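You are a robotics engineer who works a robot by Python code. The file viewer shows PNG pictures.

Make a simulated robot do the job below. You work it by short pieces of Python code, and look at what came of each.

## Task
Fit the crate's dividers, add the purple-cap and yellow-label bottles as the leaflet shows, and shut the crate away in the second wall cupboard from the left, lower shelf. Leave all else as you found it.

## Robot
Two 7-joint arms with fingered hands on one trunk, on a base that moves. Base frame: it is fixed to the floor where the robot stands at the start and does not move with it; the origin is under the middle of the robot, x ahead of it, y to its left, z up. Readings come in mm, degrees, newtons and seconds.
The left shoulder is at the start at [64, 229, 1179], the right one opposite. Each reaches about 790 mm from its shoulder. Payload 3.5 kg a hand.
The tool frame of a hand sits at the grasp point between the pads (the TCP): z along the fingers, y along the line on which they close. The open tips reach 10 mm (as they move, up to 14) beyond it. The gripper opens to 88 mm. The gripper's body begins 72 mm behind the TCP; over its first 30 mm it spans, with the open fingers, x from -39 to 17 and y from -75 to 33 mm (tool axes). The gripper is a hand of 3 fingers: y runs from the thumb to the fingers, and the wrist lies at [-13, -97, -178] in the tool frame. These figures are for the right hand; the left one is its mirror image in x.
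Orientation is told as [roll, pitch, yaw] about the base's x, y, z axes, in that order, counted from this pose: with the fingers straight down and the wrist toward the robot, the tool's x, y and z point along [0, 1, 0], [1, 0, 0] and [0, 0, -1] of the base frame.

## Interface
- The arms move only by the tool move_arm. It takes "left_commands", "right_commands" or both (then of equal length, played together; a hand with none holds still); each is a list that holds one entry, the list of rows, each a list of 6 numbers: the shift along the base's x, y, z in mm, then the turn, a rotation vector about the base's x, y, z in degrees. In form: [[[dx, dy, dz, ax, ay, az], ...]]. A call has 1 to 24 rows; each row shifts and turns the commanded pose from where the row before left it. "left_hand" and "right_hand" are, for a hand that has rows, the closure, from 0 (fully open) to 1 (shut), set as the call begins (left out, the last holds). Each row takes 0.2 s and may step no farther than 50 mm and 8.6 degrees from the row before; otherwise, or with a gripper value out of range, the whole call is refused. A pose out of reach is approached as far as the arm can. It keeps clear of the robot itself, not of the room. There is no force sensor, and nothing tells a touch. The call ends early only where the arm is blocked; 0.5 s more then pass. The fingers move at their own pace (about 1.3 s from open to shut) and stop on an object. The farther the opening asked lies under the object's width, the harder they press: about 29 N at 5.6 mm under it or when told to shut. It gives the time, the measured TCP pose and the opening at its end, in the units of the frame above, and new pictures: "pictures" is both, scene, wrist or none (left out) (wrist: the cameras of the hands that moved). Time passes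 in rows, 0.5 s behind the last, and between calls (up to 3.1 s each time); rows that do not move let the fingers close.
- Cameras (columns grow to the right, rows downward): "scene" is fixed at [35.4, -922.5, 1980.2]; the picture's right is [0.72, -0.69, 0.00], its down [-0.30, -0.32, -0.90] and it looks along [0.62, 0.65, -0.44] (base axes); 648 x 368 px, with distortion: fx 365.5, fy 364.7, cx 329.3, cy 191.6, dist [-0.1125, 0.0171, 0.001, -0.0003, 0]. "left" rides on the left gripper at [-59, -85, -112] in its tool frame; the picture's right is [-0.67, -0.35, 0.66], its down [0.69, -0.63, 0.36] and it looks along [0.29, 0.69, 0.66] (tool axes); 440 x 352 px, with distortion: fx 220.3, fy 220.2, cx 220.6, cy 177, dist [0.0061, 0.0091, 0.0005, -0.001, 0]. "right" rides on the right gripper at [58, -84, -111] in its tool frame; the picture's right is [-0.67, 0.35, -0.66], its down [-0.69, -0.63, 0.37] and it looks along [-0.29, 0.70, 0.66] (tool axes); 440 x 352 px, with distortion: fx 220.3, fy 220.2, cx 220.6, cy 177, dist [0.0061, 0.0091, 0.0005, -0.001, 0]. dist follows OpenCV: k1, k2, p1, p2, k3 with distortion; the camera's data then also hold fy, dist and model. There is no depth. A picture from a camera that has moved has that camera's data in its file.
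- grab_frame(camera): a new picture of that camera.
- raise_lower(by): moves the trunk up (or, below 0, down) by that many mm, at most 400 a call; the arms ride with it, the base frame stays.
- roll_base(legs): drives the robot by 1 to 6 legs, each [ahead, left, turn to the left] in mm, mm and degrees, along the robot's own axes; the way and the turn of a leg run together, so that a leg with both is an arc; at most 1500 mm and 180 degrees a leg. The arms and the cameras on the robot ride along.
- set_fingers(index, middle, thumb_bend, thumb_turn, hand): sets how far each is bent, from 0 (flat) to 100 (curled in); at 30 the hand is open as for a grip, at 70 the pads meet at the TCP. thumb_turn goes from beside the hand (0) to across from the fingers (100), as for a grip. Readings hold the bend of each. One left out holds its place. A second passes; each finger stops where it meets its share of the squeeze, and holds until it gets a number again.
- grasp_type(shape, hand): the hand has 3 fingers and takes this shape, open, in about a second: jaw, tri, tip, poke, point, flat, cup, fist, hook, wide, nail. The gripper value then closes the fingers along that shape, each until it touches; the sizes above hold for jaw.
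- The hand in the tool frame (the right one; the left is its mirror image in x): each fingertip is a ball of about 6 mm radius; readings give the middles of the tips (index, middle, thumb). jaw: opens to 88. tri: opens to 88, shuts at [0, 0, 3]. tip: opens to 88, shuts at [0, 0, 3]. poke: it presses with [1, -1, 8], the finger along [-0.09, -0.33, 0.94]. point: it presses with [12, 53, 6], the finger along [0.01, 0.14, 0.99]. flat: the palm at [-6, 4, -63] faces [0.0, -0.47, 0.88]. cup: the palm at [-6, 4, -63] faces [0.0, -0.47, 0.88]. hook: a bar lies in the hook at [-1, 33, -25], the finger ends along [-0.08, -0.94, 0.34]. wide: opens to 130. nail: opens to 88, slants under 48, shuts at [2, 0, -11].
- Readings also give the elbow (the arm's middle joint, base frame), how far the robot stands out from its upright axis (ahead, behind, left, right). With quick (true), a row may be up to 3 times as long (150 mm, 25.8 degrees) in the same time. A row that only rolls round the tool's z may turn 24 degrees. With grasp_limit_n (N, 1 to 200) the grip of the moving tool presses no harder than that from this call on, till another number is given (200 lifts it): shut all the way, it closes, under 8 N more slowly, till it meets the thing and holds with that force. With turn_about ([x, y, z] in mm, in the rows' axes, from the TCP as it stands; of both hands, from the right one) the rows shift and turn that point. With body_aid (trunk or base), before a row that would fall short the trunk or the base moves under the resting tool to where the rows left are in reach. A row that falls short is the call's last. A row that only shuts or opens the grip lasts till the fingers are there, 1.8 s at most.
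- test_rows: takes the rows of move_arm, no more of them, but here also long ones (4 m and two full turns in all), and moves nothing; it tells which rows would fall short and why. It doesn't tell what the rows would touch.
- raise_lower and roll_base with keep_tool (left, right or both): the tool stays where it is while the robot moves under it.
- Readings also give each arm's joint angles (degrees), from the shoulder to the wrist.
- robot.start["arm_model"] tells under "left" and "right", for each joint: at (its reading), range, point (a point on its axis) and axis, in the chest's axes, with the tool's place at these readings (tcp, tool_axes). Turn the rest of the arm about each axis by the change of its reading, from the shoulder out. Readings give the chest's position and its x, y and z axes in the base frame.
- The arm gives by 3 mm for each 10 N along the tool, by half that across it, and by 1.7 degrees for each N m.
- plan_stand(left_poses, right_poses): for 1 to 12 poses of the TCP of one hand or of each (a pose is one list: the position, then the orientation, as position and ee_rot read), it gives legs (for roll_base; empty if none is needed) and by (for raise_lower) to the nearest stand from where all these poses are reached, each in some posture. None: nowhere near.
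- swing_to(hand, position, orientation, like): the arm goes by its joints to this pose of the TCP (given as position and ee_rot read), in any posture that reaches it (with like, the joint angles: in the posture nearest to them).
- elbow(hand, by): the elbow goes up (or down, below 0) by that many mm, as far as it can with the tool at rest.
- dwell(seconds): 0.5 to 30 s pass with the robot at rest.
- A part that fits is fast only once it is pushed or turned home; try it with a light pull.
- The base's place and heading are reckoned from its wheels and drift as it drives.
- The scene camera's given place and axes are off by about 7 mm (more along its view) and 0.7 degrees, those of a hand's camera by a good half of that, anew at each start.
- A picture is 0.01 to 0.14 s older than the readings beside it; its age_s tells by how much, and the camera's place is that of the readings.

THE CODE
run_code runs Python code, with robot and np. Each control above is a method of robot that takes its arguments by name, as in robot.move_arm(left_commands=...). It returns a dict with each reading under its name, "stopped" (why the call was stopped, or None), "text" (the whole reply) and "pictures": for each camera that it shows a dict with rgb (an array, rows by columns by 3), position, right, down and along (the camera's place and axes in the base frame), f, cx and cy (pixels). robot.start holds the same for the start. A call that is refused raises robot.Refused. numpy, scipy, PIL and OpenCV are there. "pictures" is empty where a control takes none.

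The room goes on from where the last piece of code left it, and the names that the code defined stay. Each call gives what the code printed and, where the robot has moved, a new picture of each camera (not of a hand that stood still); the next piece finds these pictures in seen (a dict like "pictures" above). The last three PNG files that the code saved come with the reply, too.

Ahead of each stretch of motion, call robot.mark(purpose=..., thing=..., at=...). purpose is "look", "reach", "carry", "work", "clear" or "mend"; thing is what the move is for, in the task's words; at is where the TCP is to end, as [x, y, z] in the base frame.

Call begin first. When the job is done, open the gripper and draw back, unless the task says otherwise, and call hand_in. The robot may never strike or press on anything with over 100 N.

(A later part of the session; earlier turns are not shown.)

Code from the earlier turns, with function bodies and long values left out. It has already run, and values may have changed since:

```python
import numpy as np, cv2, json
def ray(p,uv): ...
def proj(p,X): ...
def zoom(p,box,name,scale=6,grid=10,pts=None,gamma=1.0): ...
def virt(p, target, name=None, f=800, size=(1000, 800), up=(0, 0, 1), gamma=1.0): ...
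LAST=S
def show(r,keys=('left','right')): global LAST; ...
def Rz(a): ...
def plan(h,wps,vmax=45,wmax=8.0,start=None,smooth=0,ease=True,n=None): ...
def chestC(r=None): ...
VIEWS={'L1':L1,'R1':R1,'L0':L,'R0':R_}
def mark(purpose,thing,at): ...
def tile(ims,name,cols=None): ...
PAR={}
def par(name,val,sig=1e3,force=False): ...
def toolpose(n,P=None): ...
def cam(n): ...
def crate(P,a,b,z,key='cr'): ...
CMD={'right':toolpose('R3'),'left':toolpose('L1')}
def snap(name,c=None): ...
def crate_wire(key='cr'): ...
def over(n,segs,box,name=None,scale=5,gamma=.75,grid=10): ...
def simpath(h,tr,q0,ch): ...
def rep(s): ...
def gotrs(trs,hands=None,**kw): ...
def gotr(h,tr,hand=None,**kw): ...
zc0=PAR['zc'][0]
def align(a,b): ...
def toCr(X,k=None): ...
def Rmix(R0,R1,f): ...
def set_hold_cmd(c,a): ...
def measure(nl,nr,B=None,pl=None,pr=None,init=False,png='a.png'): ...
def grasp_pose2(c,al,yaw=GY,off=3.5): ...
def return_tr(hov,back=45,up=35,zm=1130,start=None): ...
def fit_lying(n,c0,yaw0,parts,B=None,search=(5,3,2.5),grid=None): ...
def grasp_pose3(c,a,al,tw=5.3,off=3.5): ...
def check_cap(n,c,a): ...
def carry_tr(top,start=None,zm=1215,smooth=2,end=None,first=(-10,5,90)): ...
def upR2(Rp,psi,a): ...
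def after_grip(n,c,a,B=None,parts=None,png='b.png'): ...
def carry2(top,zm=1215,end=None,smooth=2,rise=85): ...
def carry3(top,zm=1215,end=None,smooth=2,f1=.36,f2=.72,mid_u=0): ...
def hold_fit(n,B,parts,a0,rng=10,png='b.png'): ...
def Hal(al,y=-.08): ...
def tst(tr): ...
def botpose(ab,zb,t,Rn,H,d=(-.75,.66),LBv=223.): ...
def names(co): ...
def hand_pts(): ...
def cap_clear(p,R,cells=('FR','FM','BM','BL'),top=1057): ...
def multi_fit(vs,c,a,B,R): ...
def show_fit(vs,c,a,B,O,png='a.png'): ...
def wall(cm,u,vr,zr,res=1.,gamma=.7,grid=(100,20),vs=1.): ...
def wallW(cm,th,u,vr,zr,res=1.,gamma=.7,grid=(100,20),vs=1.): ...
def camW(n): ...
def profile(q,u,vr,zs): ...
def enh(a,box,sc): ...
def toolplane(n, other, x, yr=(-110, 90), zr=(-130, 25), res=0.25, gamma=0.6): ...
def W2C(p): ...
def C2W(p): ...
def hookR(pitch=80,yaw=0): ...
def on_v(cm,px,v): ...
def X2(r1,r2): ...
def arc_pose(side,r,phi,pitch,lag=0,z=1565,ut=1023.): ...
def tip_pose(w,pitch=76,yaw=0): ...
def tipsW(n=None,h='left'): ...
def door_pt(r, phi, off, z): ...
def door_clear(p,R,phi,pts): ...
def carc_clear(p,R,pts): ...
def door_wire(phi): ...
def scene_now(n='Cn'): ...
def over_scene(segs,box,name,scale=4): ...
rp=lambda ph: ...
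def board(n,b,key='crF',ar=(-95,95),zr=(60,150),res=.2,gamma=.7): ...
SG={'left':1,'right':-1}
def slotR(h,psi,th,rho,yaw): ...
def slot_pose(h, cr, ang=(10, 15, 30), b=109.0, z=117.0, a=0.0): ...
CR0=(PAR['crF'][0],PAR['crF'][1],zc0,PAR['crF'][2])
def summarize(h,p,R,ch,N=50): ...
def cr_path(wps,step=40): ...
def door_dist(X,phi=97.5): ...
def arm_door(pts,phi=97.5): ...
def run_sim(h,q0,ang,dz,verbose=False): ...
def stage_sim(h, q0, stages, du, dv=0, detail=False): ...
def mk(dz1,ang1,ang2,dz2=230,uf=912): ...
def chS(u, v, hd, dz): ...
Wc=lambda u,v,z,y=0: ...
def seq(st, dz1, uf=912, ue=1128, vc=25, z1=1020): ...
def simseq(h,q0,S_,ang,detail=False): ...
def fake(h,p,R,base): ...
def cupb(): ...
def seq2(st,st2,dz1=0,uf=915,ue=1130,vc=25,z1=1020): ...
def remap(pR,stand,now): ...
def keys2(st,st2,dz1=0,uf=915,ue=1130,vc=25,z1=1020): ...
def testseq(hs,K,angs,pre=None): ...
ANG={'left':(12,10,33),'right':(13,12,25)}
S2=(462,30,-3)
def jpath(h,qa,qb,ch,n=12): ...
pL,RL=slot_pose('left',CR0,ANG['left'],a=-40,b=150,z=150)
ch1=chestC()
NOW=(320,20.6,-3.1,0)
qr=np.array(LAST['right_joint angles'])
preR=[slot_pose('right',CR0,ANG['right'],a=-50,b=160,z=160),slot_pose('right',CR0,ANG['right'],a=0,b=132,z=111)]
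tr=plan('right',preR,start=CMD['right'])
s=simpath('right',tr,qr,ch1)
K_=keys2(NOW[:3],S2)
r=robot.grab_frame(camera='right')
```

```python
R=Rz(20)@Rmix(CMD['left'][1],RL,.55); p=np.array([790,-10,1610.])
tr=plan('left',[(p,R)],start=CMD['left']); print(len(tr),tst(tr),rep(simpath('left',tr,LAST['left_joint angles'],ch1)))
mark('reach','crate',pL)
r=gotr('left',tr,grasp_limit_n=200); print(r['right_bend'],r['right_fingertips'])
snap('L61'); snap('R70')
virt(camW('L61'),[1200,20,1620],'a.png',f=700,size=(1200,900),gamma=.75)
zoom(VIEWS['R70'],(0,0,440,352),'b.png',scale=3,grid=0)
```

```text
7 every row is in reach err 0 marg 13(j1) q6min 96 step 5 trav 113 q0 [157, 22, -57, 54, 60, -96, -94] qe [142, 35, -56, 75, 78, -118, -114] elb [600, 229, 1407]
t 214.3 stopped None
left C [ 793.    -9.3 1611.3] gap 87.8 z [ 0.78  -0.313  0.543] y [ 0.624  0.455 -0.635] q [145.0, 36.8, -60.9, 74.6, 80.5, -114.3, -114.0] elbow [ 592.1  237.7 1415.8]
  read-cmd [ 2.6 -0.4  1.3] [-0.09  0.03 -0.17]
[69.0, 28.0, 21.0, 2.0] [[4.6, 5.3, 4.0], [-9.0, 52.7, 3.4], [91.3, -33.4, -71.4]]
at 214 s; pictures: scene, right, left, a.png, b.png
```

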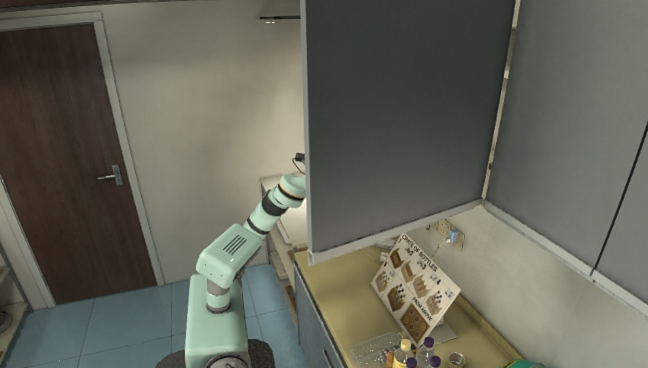

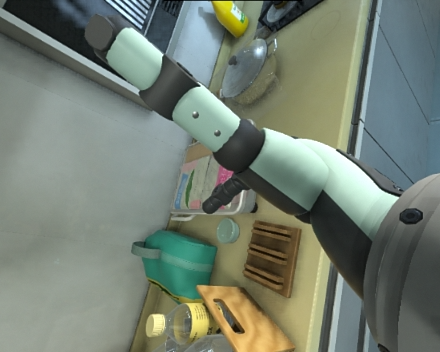

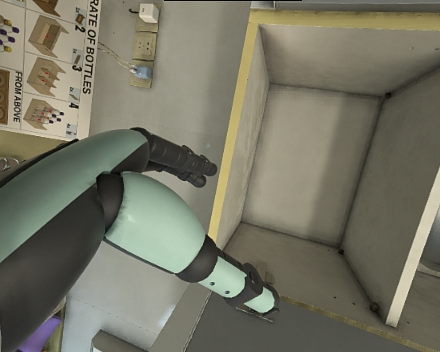

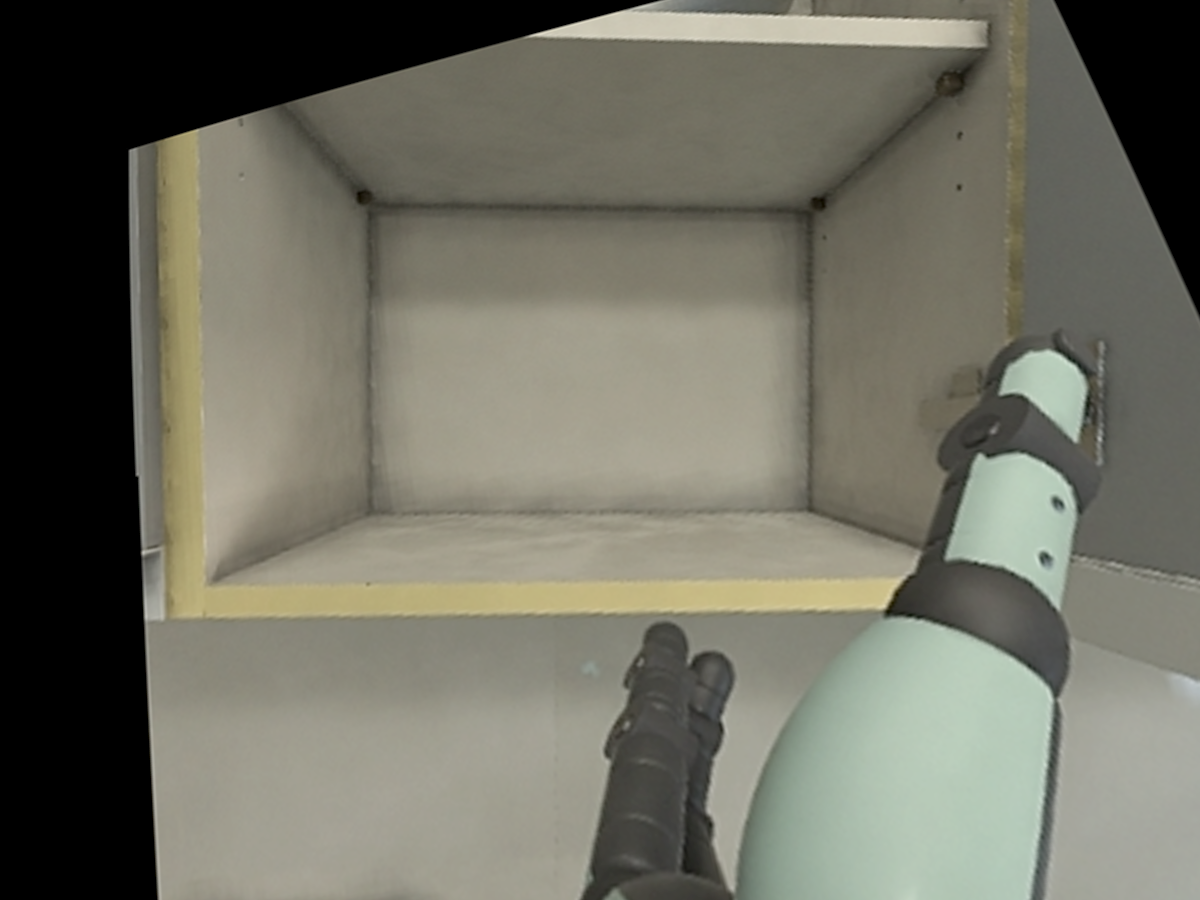

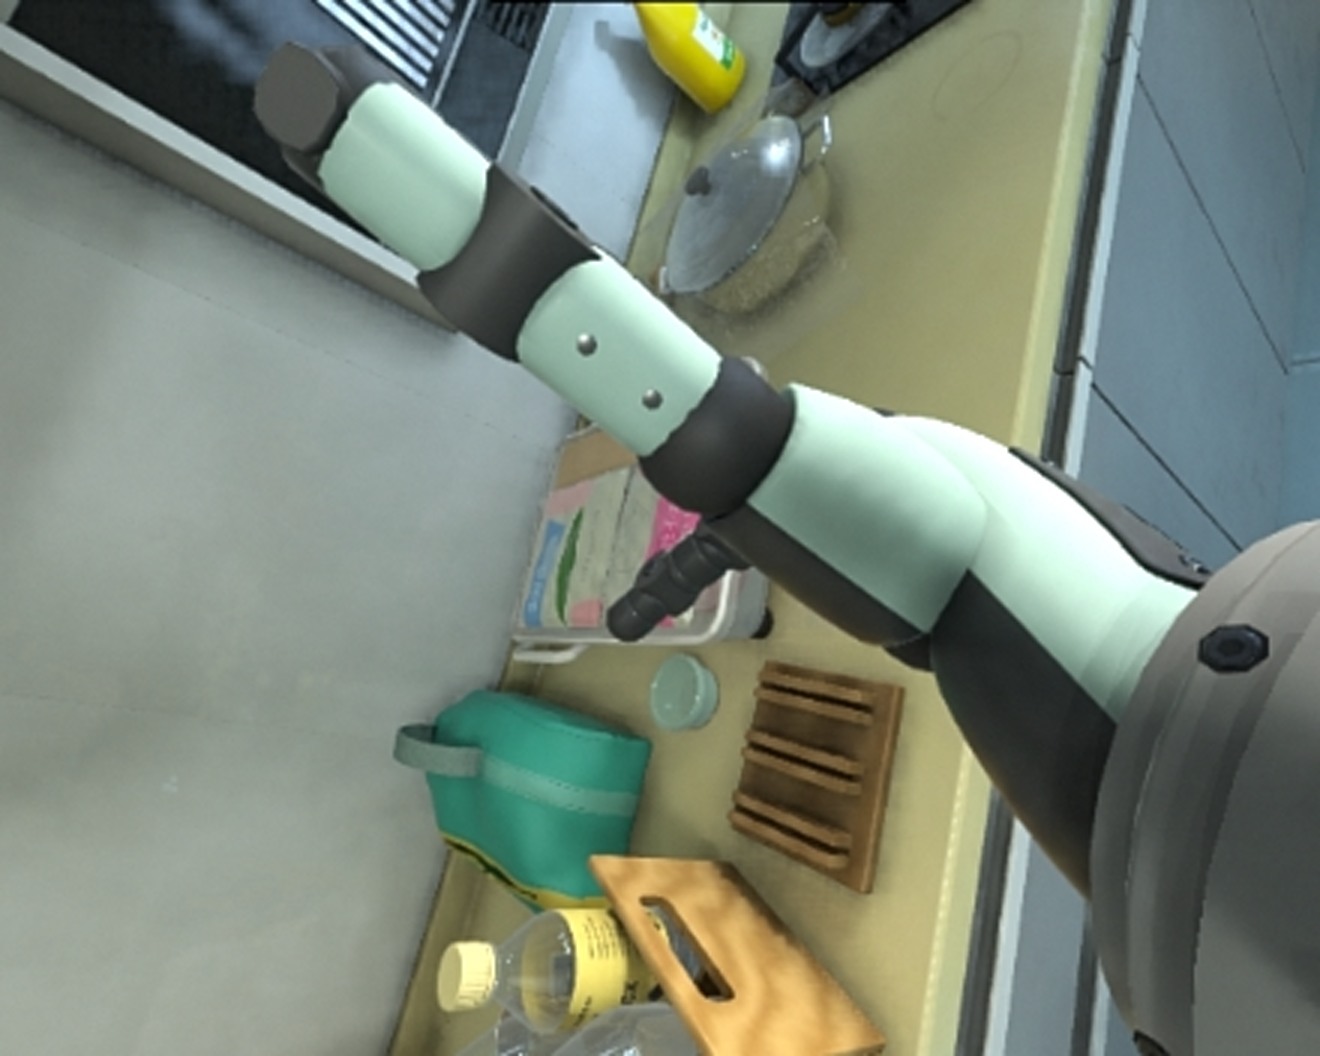

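```python
ITIP={'left':np.array([-4.6,5.3,4.0]),'right':np.array([4.6,5.3,4.0])}
def inCr(h,pt,pR): 
    d=toCr(pR[0]+pR[1]@np.array(pt,float)); return np.array([d[0],SG[h]*d[1],d[2]-zc0]).round(1)
for h in ('left','right'):
    sx=-SG[h]; pR=slot_pose(h,CR0,ANG[h],a=5,b=104,z=118); print(h)
    for nm,pt in (('mid28',(-9*sx,52.7,3.4)),('mid30',(-9*sx,50.4,3.4)),('mid35',(-9*sx,45,3.4)),('mid40',(-9*sx,39.5,3.4)),('iDIP',(5*sx,11.5,-13)),('iPIP',(6*sx,26,-28)),('mPIP',(-8*sx,44,-28)),('iMCP',(7*sx,25,-68)),('mMCP',(-12*sx,25,-68)),('palm',(-6*sx,4,-63)),('heel',(-10*sx,-30,-82)),('heel2',(-24*sx,-25,-85)),('cuff',(-8*sx,-55,-120)),('wrist',(-13*sx,-97,-178)),('thumb',(91*sx,-33,-71)),('cam',(58*sx,-84,-111))):
        print('  ',nm,inCr(h,pt,pR))
```

```text
left
   mid28 [ 26.3 127.8  80.4]
   mid30 [ 25.1 126.4  81.7]
   mid35 [ 22.2 122.9  84.7]
   mid40 [ 19.3 119.4  87.8]
   iDIP [ -5.3 118.1 113.1]
   iPIP [ -9.4 136.6 104.4]
   mPIP [ -3.4 141.   82.8]
   iMCP [-42.  159.7 101.6]
   mMCP [-46.8 150.2  85.9]
   palm [-52.4 136.8 103. ]
   heel [-86.9 124.1 116.5]
   heel2 [-90.2 122.  101.9]
   cuff [-130.4  131.3  128.1]
   wrist [-200.8  135.6  141.2]
   thumb [-53.8 166.6 202.8]
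   cam [-121.7  140.6  199.6]
right
   mid28 [ 27.3 131.9  84. ]
   mid30 [ 26.  130.4  85.1]
   mid35 [ 23.  126.6  87.6]
   mid40 [ 19.9 122.9  90.1]
   iDIP [ -4.7 119.  115.2]
   iPIP [ -8.  138.8 109.2]
   mPIP [ -1.8 146.   88.4]
   iMCP [-39.5 163.5 109.9]
   mMCP [-44.8 156.4  93.1]
   palm [-51.  141.1 108.2]
   heel [-85.9 128.1 120.1]
   heel2 [-89.4 128.3 105.3]
   cuff [-129.   135.4  132.8]
   wrist [-199.2  141.   146.9]
   thumb [-50.9 156.5 211.2]
   cam [-119.9  134.3  204.9]
at 214 s; pictures: none, as the robot has not moved
```

```python
pR=toolpose('R70'); c=cam('R70')
for px in ((1100,890),(1040,840),(985,770),(945,700),(930,672),(910,665),(885,645),(800,592),(745,550)):
    o,d=ray(c,np.array(px)/3-.33); o=pR[1].T@(o-pR[0]); d=pR[1].T@d
    out=[]
    for x in (15,0,-15):
        P=o+d*(x-o[0])/d[0]; out.append((P.round(0).tolist(),inCr('right',P,slot_pose('right',CR0,ANG['right'],a=5,b=104,z=118)).round(0).tolist(),inCr('left',P*[-1,1,1],slot_pose('left',CR0,ANG['left'],a=5,b=104,z=119)).round(0).tolist()))
    print(px,out)
```

```text
(1100, 890) [([15.0, -66.0, -100.0], [-114.0, 124.0, 159.0], [-115.0, 124.0, 156.0]), ([0.0, -58.0, -95.0], [-109.0, 120.0, 142.0], [-110.0, 118.0, 140.0]), ([-15.0, -50.0, -89.0], [-104.0, 117.0, 125.0], [-105.0, 113.0, 124.0])]
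(1040, 840) [([15.0, -63.0, -97.0], [-109.0, 124.0, 157.0], [-110.0, 124.0, 155.0]), ([0.0, -54.0, -90.0], [-103.0, 121.0, 140.0], [-103.0, 119.0, 138.0]), ([-15.0, -44.0, -83.0], [-96.0, 117.0, 122.0], [-97.0, 113.0, 121.0])]
(985, 770) [([15.0, -56.0, -93.0], [-102.0, 126.0, 154.0], [-103.0, 126.0, 152.0]), ([0.0, -45.0, -85.0], [-94.0, 123.0, 136.0], [-95.0, 121.0, 134.0]), ([-15.0, -34.0, -77.0], [-86.0, 120.0, 118.0], [-86.0, 116.0, 116.0])]
(945, 700) [([15.0, -48.0, -89.0], [-94.0, 129.0, 151.0], [-96.0, 129.0, 148.0]), ([0.0, -35.0, -80.0], [-84.0, 127.0, 131.0], [-85.0, 125.0, 129.0]), ([-15.0, -21.0, -70.0], [-73.0, 125.0, 112.0], [-74.0, 121.0, 110.0])]
(930, 672) [([15.0, -44.0, -87.0], [-91.0, 131.0, 149.0], [-92.0, 130.0, 146.0]), ([0.0, -29.0, -77.0], [-79.0, 129.0, 129.0], [-80.0, 127.0, 126.0]), ([-15.0, -14.0, -67.0], [-67.0, 128.0, 109.0], [-68.0, 123.0, 106.0])]
(910, 665) [([15.0, -43.0, -85.0], [-88.0, 130.0, 148.0], [-89.0, 130.0, 145.0]), ([0.0, -27.0, -74.0], [-75.0, 129.0, 128.0], [-76.0, 126.0, 125.0]), ([-15.0, -12.0, -63.0], [-62.0, 127.0, 107.0], [-63.0, 122.0, 105.0])]
(885, 645) [([15.0, -39.0, -81.0], [-83.0, 131.0, 146.0], [-84.0, 131.0, 143.0]), ([0.0, -22.0, -69.0], [-69.0, 129.0, 125.0], [-70.0, 127.0, 123.0]), ([-15.0, -5.0, -58.0], [-54.0, 128.0, 104.0], [-55.0, 123.0, 102.0])]
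(800, 592) [([15.0, -23.0, -65.0], [-62.0, 132.0, 139.0], [-63.0, 131.0, 136.0]), ([0.0, -1.0, -48.0], [-41.0, 130.0, 116.0], [-42.0, 128.0, 113.0]), ([-15.0, 20.0, -31.0], [-20.0, 129.0, 93.0], [-20.0, 124.0, 91.0])]
(745, 550) [([15.0, -4.0, -48.0], [-38.0, 134.0, 131.0], [-39.0, 133.0, 128.0]), ([-0.0, 23.0, -25.0], [-9.0, 133.0, 105.0], [-10.0, 130.0, 102.0]), ([-15.0, 51.0, -3.0], [20.0, 133.0, 79.0], [19.0, 128.0, 77.0])]
at 214 s; pictures: none, as the robot has not moved
```

```python
ANG={'left':(14,9,34),'right':(14,12,25)}
pre={h:[slot_pose(h,CR0,ANG[h],a=-55,b=165,z=175),slot_pose(h,CR0,ANG[h],a=-17,b=136,z=107)] for h in ANG}
print(testseq(['left','right'],K_,ANG,pre))
print(testseq(['left'],K_,{'left':(14,12,28)},pre))
trL=plan('left',pre['left'],start=CMD['left'],smooth=1.5); trR=plan('right',pre['right'],start=CMD['right'],smooth=1.5,n=len(trL)-1)
for h,tr in (('left',trL),('right',trR)):
    s=simpath(h,tr,LAST[h+'_joint angles'],ch1); print(h,len(tr),rep(s))
print([inCr('left',ITIP['left'],x).round(0).tolist() for x in trL])
for h in ('left','right'):
    sx=-SG[h]; pR=slot_pose(h,CR0,ANG[h],a=5,b=104,z=118); print(h)
    for nm,pt in (('mid30',(-9*sx,50.4,3.4)),('mid35',(-9*sx,45,3.4)),('mid40',(-9*sx,39.5,3.4))): print('  ',nm,inCr(h,pt,pR))
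```

```text
every row is in reach
left 
every row is in reach
left 
left 19 err 0 marg 25(j1) q6min 72 step 10 trav 348 q0 [145, 37, -61, 75, 81, -115, -114] qe [88, 20, -103, 83, 13, -72, -98] elb [702, 229, 1102]
right 19 err 0 marg 12(j7) q6min 32 step 6 trav 309 q0 [-50, 72, 63, 123, 73, -32, 149] qe [7, 25, 6, 112, 20, -45, 143] elb [383, -355, 876]
[[-175.0, 192.0, 790.0], [-172.0, 192.0, 776.0], [-165.0, 190.0, 738.0], [-157.0, 188.0, 696.0], [-148.0, 186.0, 653.0], [-140.0, 184.0, 611.0], [-132.0, 183.0, 568.0], [-123.0, 181.0, 526.0], [-115.0, 179.0, 483.0], [-107.0, 177.0, 441.0], [-98.0, 175.0, 398.0], [-90.0, 173.0, 356.0], [-82.0, 171.0, 314.0], [-74.0, 169.0, 271.0], [-65.0, 167.0, 228.0], [-56.0, 164.0, 187.0], [-41.0, 154.0, 149.0], [-24.0, 141.0, 119.0], [-17.0, 136.0, 107.0]]
left
   mid30 [ 26.2 124.9  81.5]
   mid35 [ 23.2 121.6  84.6]
   mid40 [ 20.1 118.3  87.6]
right
   mid30 [ 26.5 130.   85.1]
   mid35 [ 23.4 126.3  87.6]
   mid40 [ 20.2 122.6  90.1]
at 214 s; pictures: scene
```

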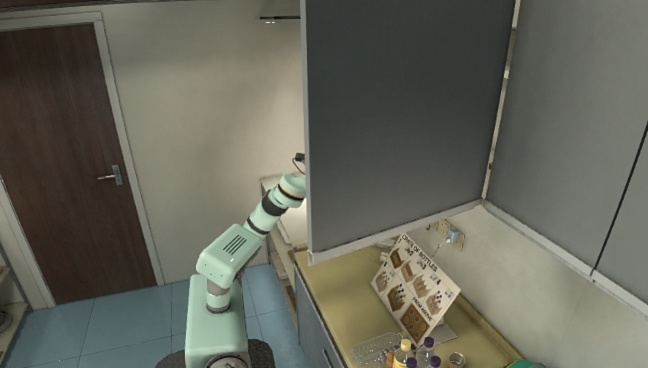

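```python
pre={'left':[slot_pose('left',CR0,(14,24,34),a=-45,b=158,z=175),slot_pose('left',CR0,(14,20,34),a=-15,b=134,z=113)],
     'right':[slot_pose('right',CR0,ANG['right'],a=-55,b=165,z=165),slot_pose('right',CR0,ANG['right'],a=-15,b=134,z=109)]}
print(testseq(['left','right'],K_,ANG,pre))
mark('reach','crate',pre['left'][1][0])
r=robot.set_fingers(index=70,middle=32,thumb_bend=20,thumb_turn=4,hand='left'); show(r,('left',))
trL=plan('left',pre['left'],start=CMD['left'],smooth=1.5); trR=plan('right',pre['right'],start=CMD['right'],smooth=1.5,n=len(trL)-1)
r=gotrs({'left':trL,'right':trR},grasp_limit_n=200)
for h in ('left','right'): print(r[h+'_bend'],r[h+'_fingertips'])
snap('L62'); snap('R71')
def slot_wire(key='crF'):
    f=lambda a,b,z:crate(PAR,a,b,z,key); L_=[]
    for b in (-119.8,119.8):
        L_+=[(f(-41,b,95.5),f(42,b,95.5)),(f(-41,b,122.5),f(42,b,122.5)),(f(-41,b,95.5),f(-41,b,122.5)),(f(42,b,95.5),f(42,b,122.5))]
    return L_
over('L62',crate_wire('crF')+slot_wire(),(0,0,440,352),'a.png',scale=3,grid=0)
over('R71',crate_wire('crF')+slot_wire(),(0,0,440,352),'b.png',scale=3,grid=0)
```

```text
every row is in reach
left 
t 215.6 stopped None
left C [ 793.3   -9.1 1611.4] gap 59.3 z [ 0.779 -0.313  0.543] y [ 0.625  0.452 -0.636] q [145.0, 36.8, -60.9, 74.6, 80.5, -114.3, -113.9] elbow [ 588.   238.1 1417.3]
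t 220.3 stopped None
left C [ 929.9 -104.3  936.5] gap 101.9 z [ 0.609 -0.791 -0.051] y [ 0.6    0.502 -0.623] q [87.5, 23.9, -93.0, 86.7, 27.6, -69.1, -118.7] elbow [ 706.2  245.9 1109.9]
right C [ 864.  -355.3  928.4] gap 106.3 z [0.906 0.423 0.019] y [ 0.383 -0.798 -0.465] q [7.6, 25.3, 6.1, 113.3, 20.3, -46.6, 143.8] elbow [ 388.2 -352.8  871.8]
  read-cmd [ 1.3 -2.2  1.9] [ 0.19 -0.08 -0.27]
  read-cmd [ 2.   0.3 -0.6] [ 0.22 -0.1   0.07]
[70.0, 32.0, 23.0, 6.0] [[-4.6, 5.4, 3.5], [9.1, 48.1, 3.9], [-90.1, -33.1, -66.3]]
[69.0, 28.0, 15.0, 2.0] [[4.6, 5.3, 4.0], [-9.0, 52.7, 3.4], [91.5, -32.7, -73.1]]
at 220 s; pictures: scene, right, left, a.png, b.png
```

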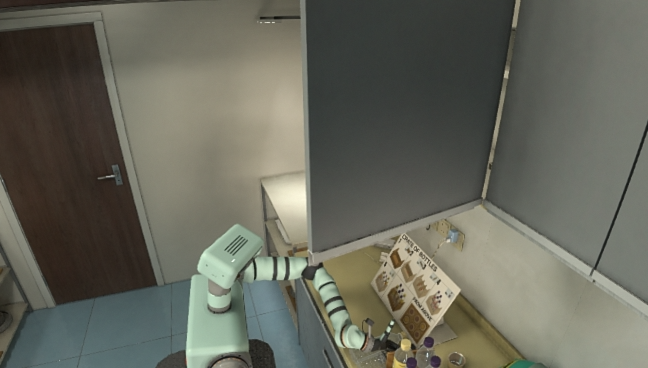

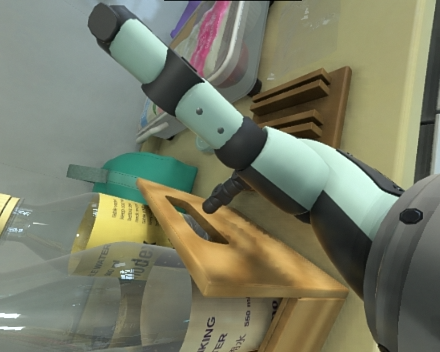

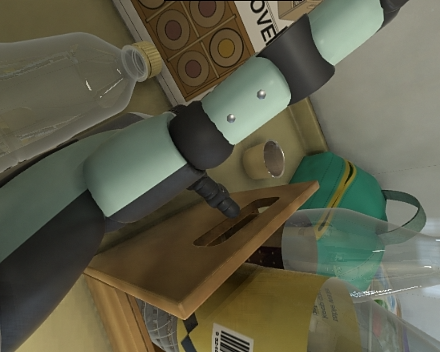

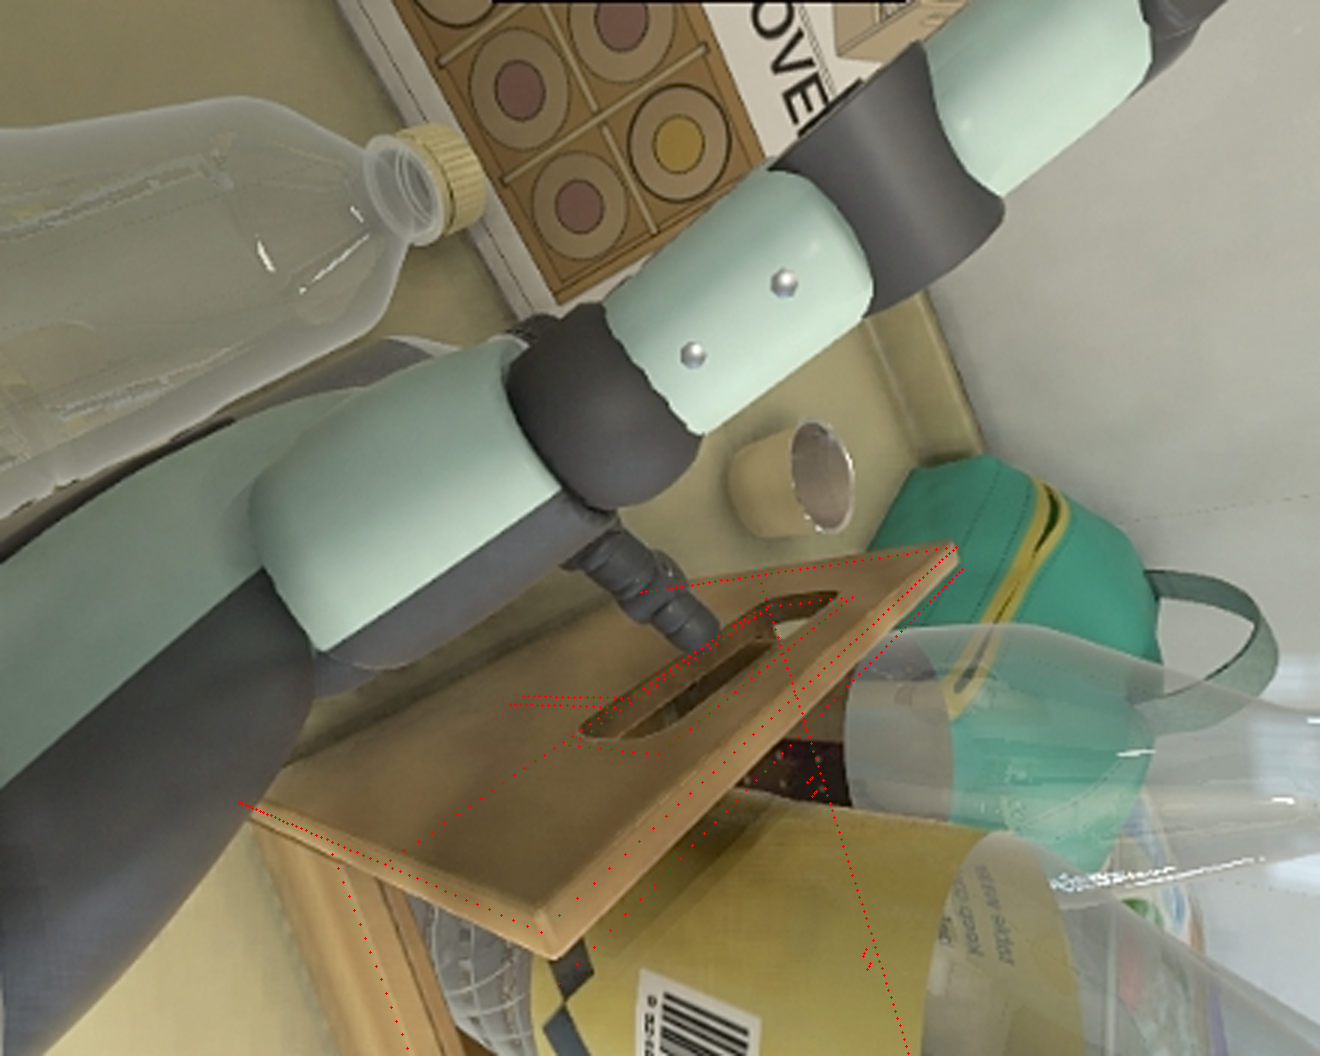

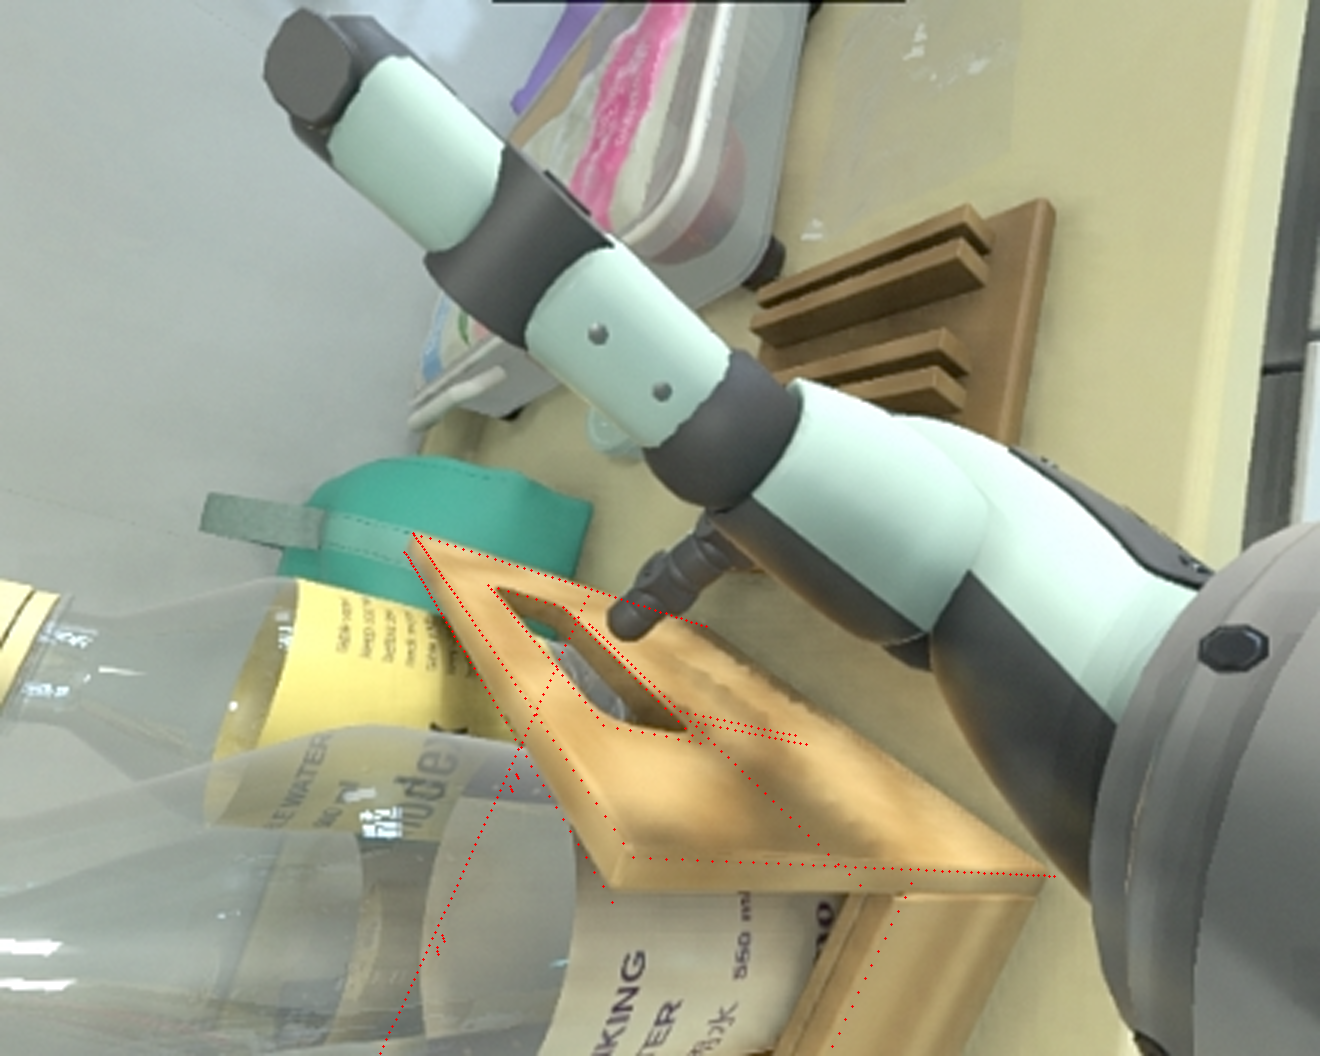

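```python
tile([board('L62',119.8,zr=(60,150),res=.25),board('L62',121.5,zr=(60,150),res=.25),board('R71',-119.8,zr=(60,150),res=.25),board('R71',-121.5,zr=(60,150),res=.25)],'a.png',2)
for h,n in (('left','L62'),('right','R71')):
    pR=toolpose(n); print(h,inCr(h,LAST[h+'_fingertips'][0],pR),inCr(h,LAST[h+'_fingertips'][1],pR),proj(cam(n),pR[0]+pR[1]@LAST[h+'_fingertips'][0])*3+1)
```

```text
left [-13.2 133.  115.2] [  0.8 153.6  77.9] [[697.20406601 631.76193519]]
right [-13.7 134.3 108.4] [  9.1 161.7  74.3] [[626.60175419 624.51563671]]
at 220 s; pictures: a.png
```

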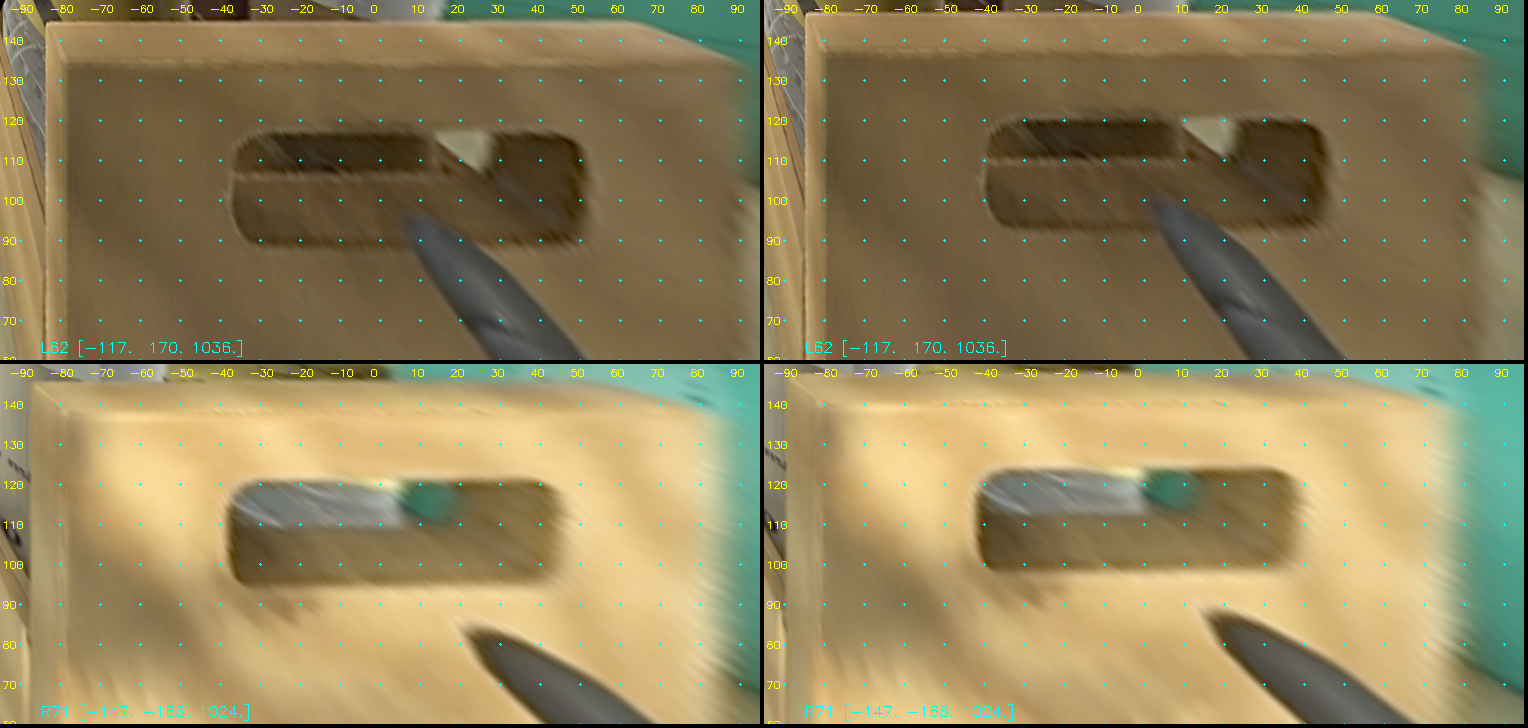

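```python
OFF={'left':(1.5,2.5,0),'right':(2.5,.5,0)}
def sp(h,a,b,z,ang=None,cr=None):
    o=OFF[h]; return slot_pose(h,CR0 if cr is None else cr,ang or ANG[h],a=a+o[0],b=b+o[1],z=z+o[2])
mark('reach','crate',sp('right',5,104,118)[0])
r=robot.set_fingers(middle=38,hand='right'); show(r,('right',)); print(r['right_bend'])
trL=plan('left',[sp('left',-8,121,111.5,(14,17,34)),sp('left',0,110,112.5,(14,10,34))],start=CMD['left'],n=5)
trR=plan('right',[sp('right',-7,121,111),sp('right',0,110,112.5)],start=CMD['right'],n=5)
r=gotrs({'left':trL,'right':trR})
snap('L63'); snap('R72')
for h,n in (('left','L63'),('right','R72')):
    pR=toolpose(n); print(h,r[h+'_bend'],inCr(h,LAST[h+'_fingertips'][0],pR),inCr(h,LAST[h+'_fingertips'][1],pR))
tile([board('L63',122.3,zr=(60,150),res=.25),board('R72',-120.3,zr=(60,150),res=.25)],'c.png',2)
over('L63',crate_wire('crF')+slot_wire(),(0,100,440,352),'a.png',scale=3,grid=0)
over('R72',crate_wire('crF')+slot_wire(),(0,100,440,352),'b.png',scale=3,grid=0)
```

```text
t 221.2 stopped None
right C [ 864.  -355.3  928.4] gap 106.3 z [0.906 0.423 0.019] y [ 0.383 -0.798 -0.465] q [7.6, 25.3, 6.1, 113.3, 20.3, -46.7, 143.9] elbow [ 388.2 -352.8  871.8]
[69.0, 38.0, 15.0, 2.0]
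t 223.4 stopped None
left C [ 941.7 -128.5  934.5] gap 101.9 z [ 0.606 -0.787  0.114] y [ 0.692  0.451 -0.564] q [83.6, 17.4, -93.0, 77.3, 11.8, -68.5, -110.7] elbow [ 699.4  219.3 1077.3]
right C [ 884.6 -337.8  932.4] gap 106.3 z [0.906 0.423 0.019] y [ 0.383 -0.798 -0.465] q [11.9, 23.3, 4.2, 111.3, 17.6, -48.9, 145.3] elbow [ 411.3 -344.1  869.3]
  read-cmd [ 2.5 -1.4  1.5] [ 0.02 -0.25 -0.13]
  read-cmd [-0.3 -0.5 -0.1] [ 0.22 -0.1   0.07]
left [70.0, 32.0, 22.0, 6.0] [  2.8 112.7 113.7] [ 23.1 131.7  78.5]
right [69.0, 38.0, 15.0, 2.0] [  2.5 112.  112.2] [ 17.8 132.1  83.4]
at 223 s; pictures: scene, right, left, c.png, a.png, b.png
```

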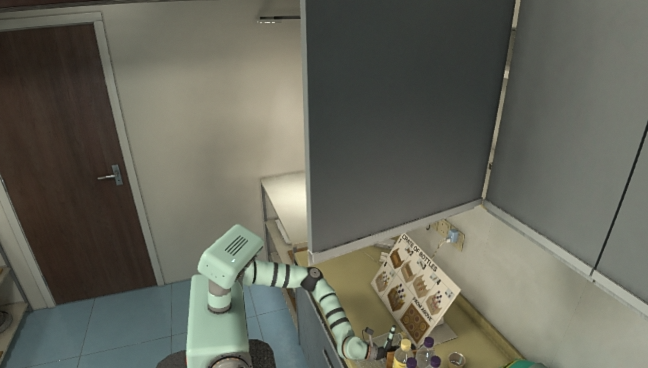

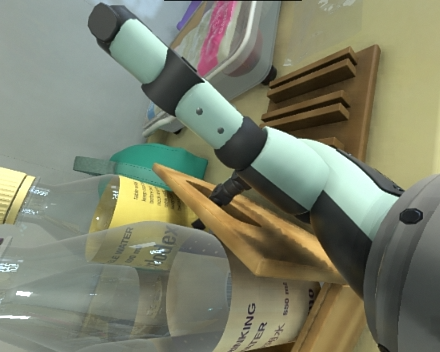

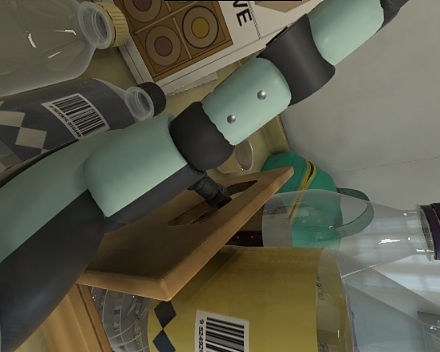

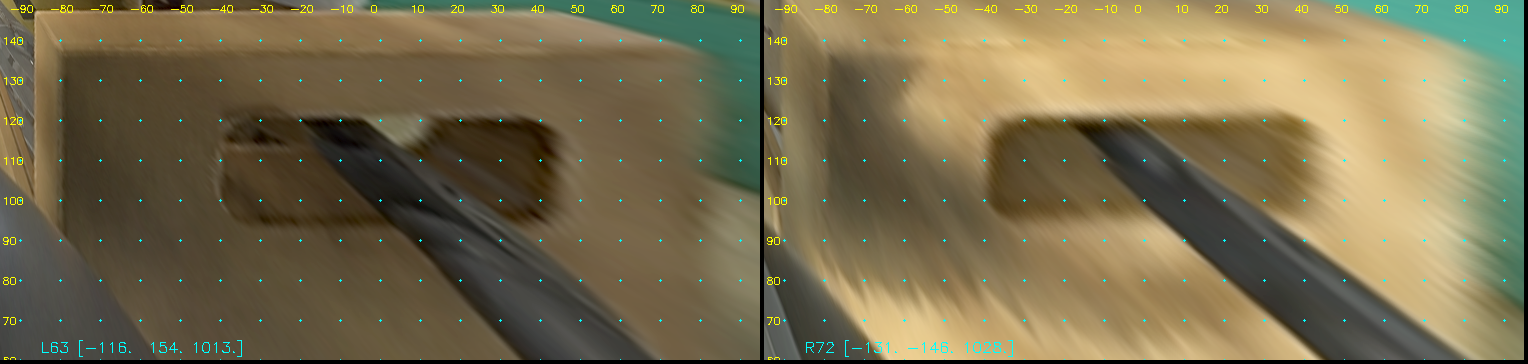

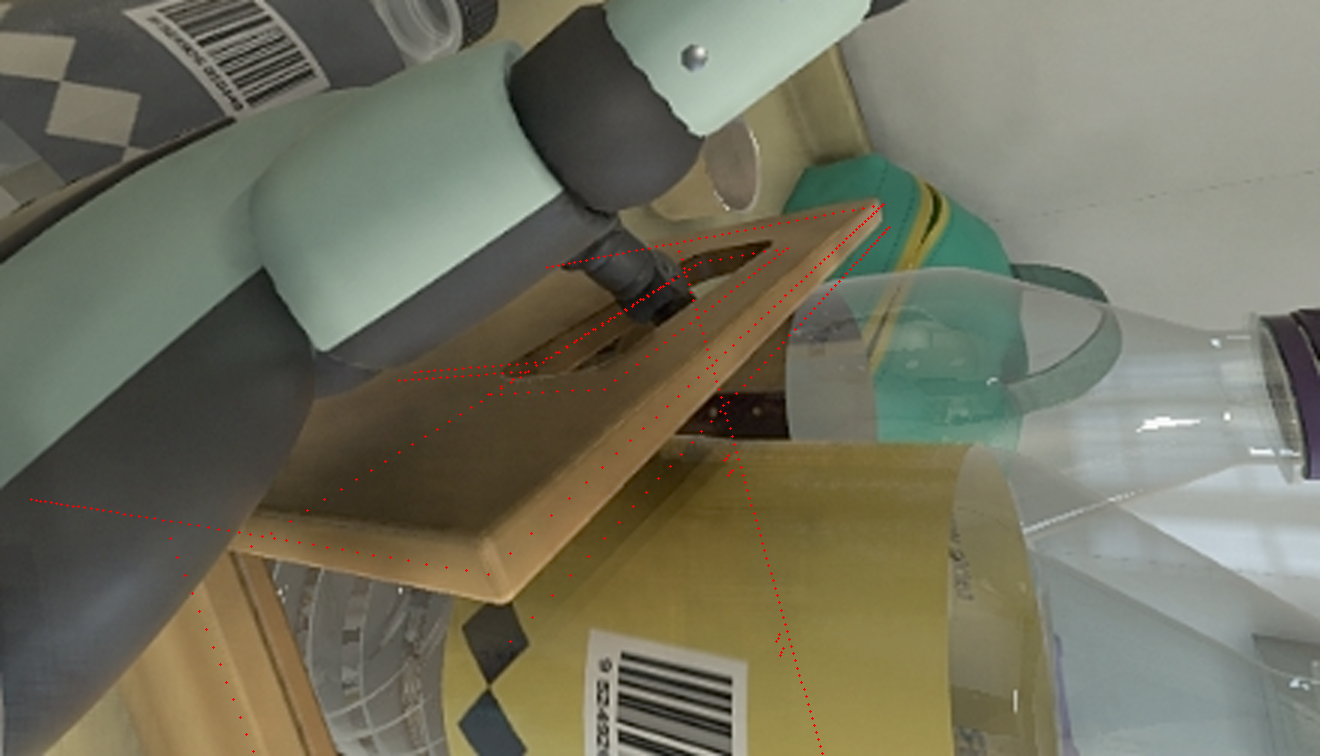

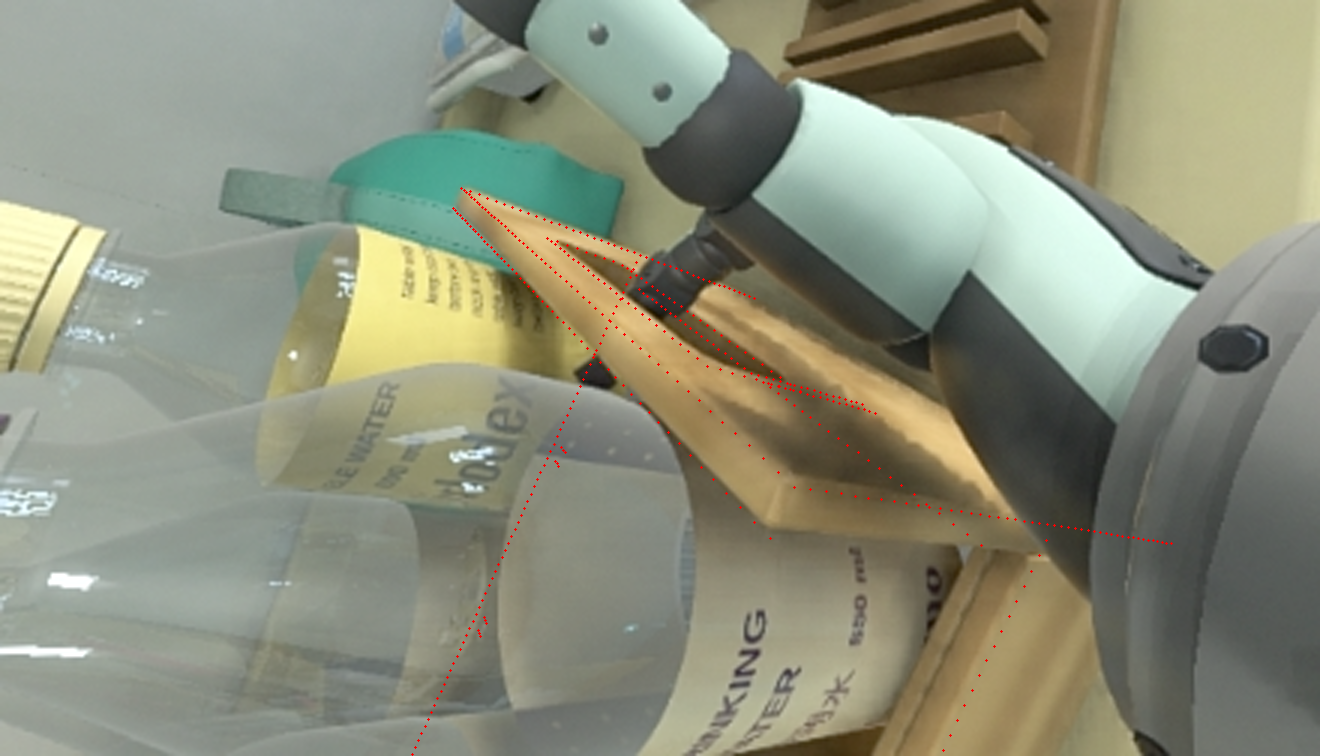

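```python
HL={'left':(4,105,118.3),'right':(5,102.5,118.4)}
w={'left':[sp('left',2.5,109,116.5),sp('left',*HL['left'])],'right':[sp('right',3,106.5,117.3),sp('right',*HL['right'])]}
for h in w:
    for dz in (4,11,19,25): w[h].append((w[h][1][0]+[0,0,dz],w[h][1][1]))
    w[h]=[CMD[h],w[h][0],w[h][0]]+w[h][1:2]+w[h][1:]
mark('carry','crate',w['right'][-1][0])
r=gotrs(w)
snap('L64'); snap('R73')
par('crH',PAR['crF'].copy())
def wire_at(cr):
    Q=Rz(cr[3]-CR0[3]); o=np.array(CR0[:3]); return [(Q@(a-o)+cr[:3],Q@(b-o)+cr[:3]) for a,b in crate_wire('crF')+slot_wire()]
CRn=np.array(CR0)+[0,0,25,0]
for h,n in (('left','L64'),('right','R73')):
    pR=toolpose(n); print(h,r[h+'_bend'],r[h+'_fingertips'],inCr(h,LAST[h+'_fingertips'][0],pR),inCr(h,LAST[h+'_fingertips'][1],pR))
over('L64',wire_at(CRn),(0,100,440,352),'a.png',scale=3,grid=0)
over('R73',wire_at(CRn),(0,100,440,352),'b.png',scale=3,grid=0)
```

```text
t 225.5 stopped None
left C [ 944.7 -132.6  965.4] gap 101.7 z [ 0.608 -0.784  0.125] y [ 0.694  0.449 -0.562] q [86.2, 18.7, -91.1, 79.7, 15.2, -69.8, -112.6] elbow [ 701.2  220.4 1090.5]
right C [ 891.5 -333.   960.8] gap 105.1 z [0.908 0.419 0.017] y [ 0.378 -0.8   -0.465] q [15.1, 23.1, 5.3, 114.0, 20.6, -56.1, 146.1] elbow [ 429.3 -338.5  874.8]
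  read-cmd [2.8 0.4 1.7] [-0.    0.19  0.12]
  read-cmd [-0.2 -1.6 -2.6] [ 0.18 -0.02 -0.19]
left [71.0, 33.0, 22.0, 7.0] [[-4.0, 4.1, 2.5], [9.9, 47.4, 3.7], [-89.6, -32.7, -67.5]] [  6.1 108.2 145.1] [ 27.6 126.9 109.6]
right [70.0, 38.0, 15.0, 2.0] [[7.8, 5.8, 3.5], [-8.6, 41.4, 2.9], [91.5, -32.7, -73.1]] [  8.  108.2 143.7] [ 23.2 126.6 112.6]
at 227 s; pictures: scene, right, left, a.png, b.png
```

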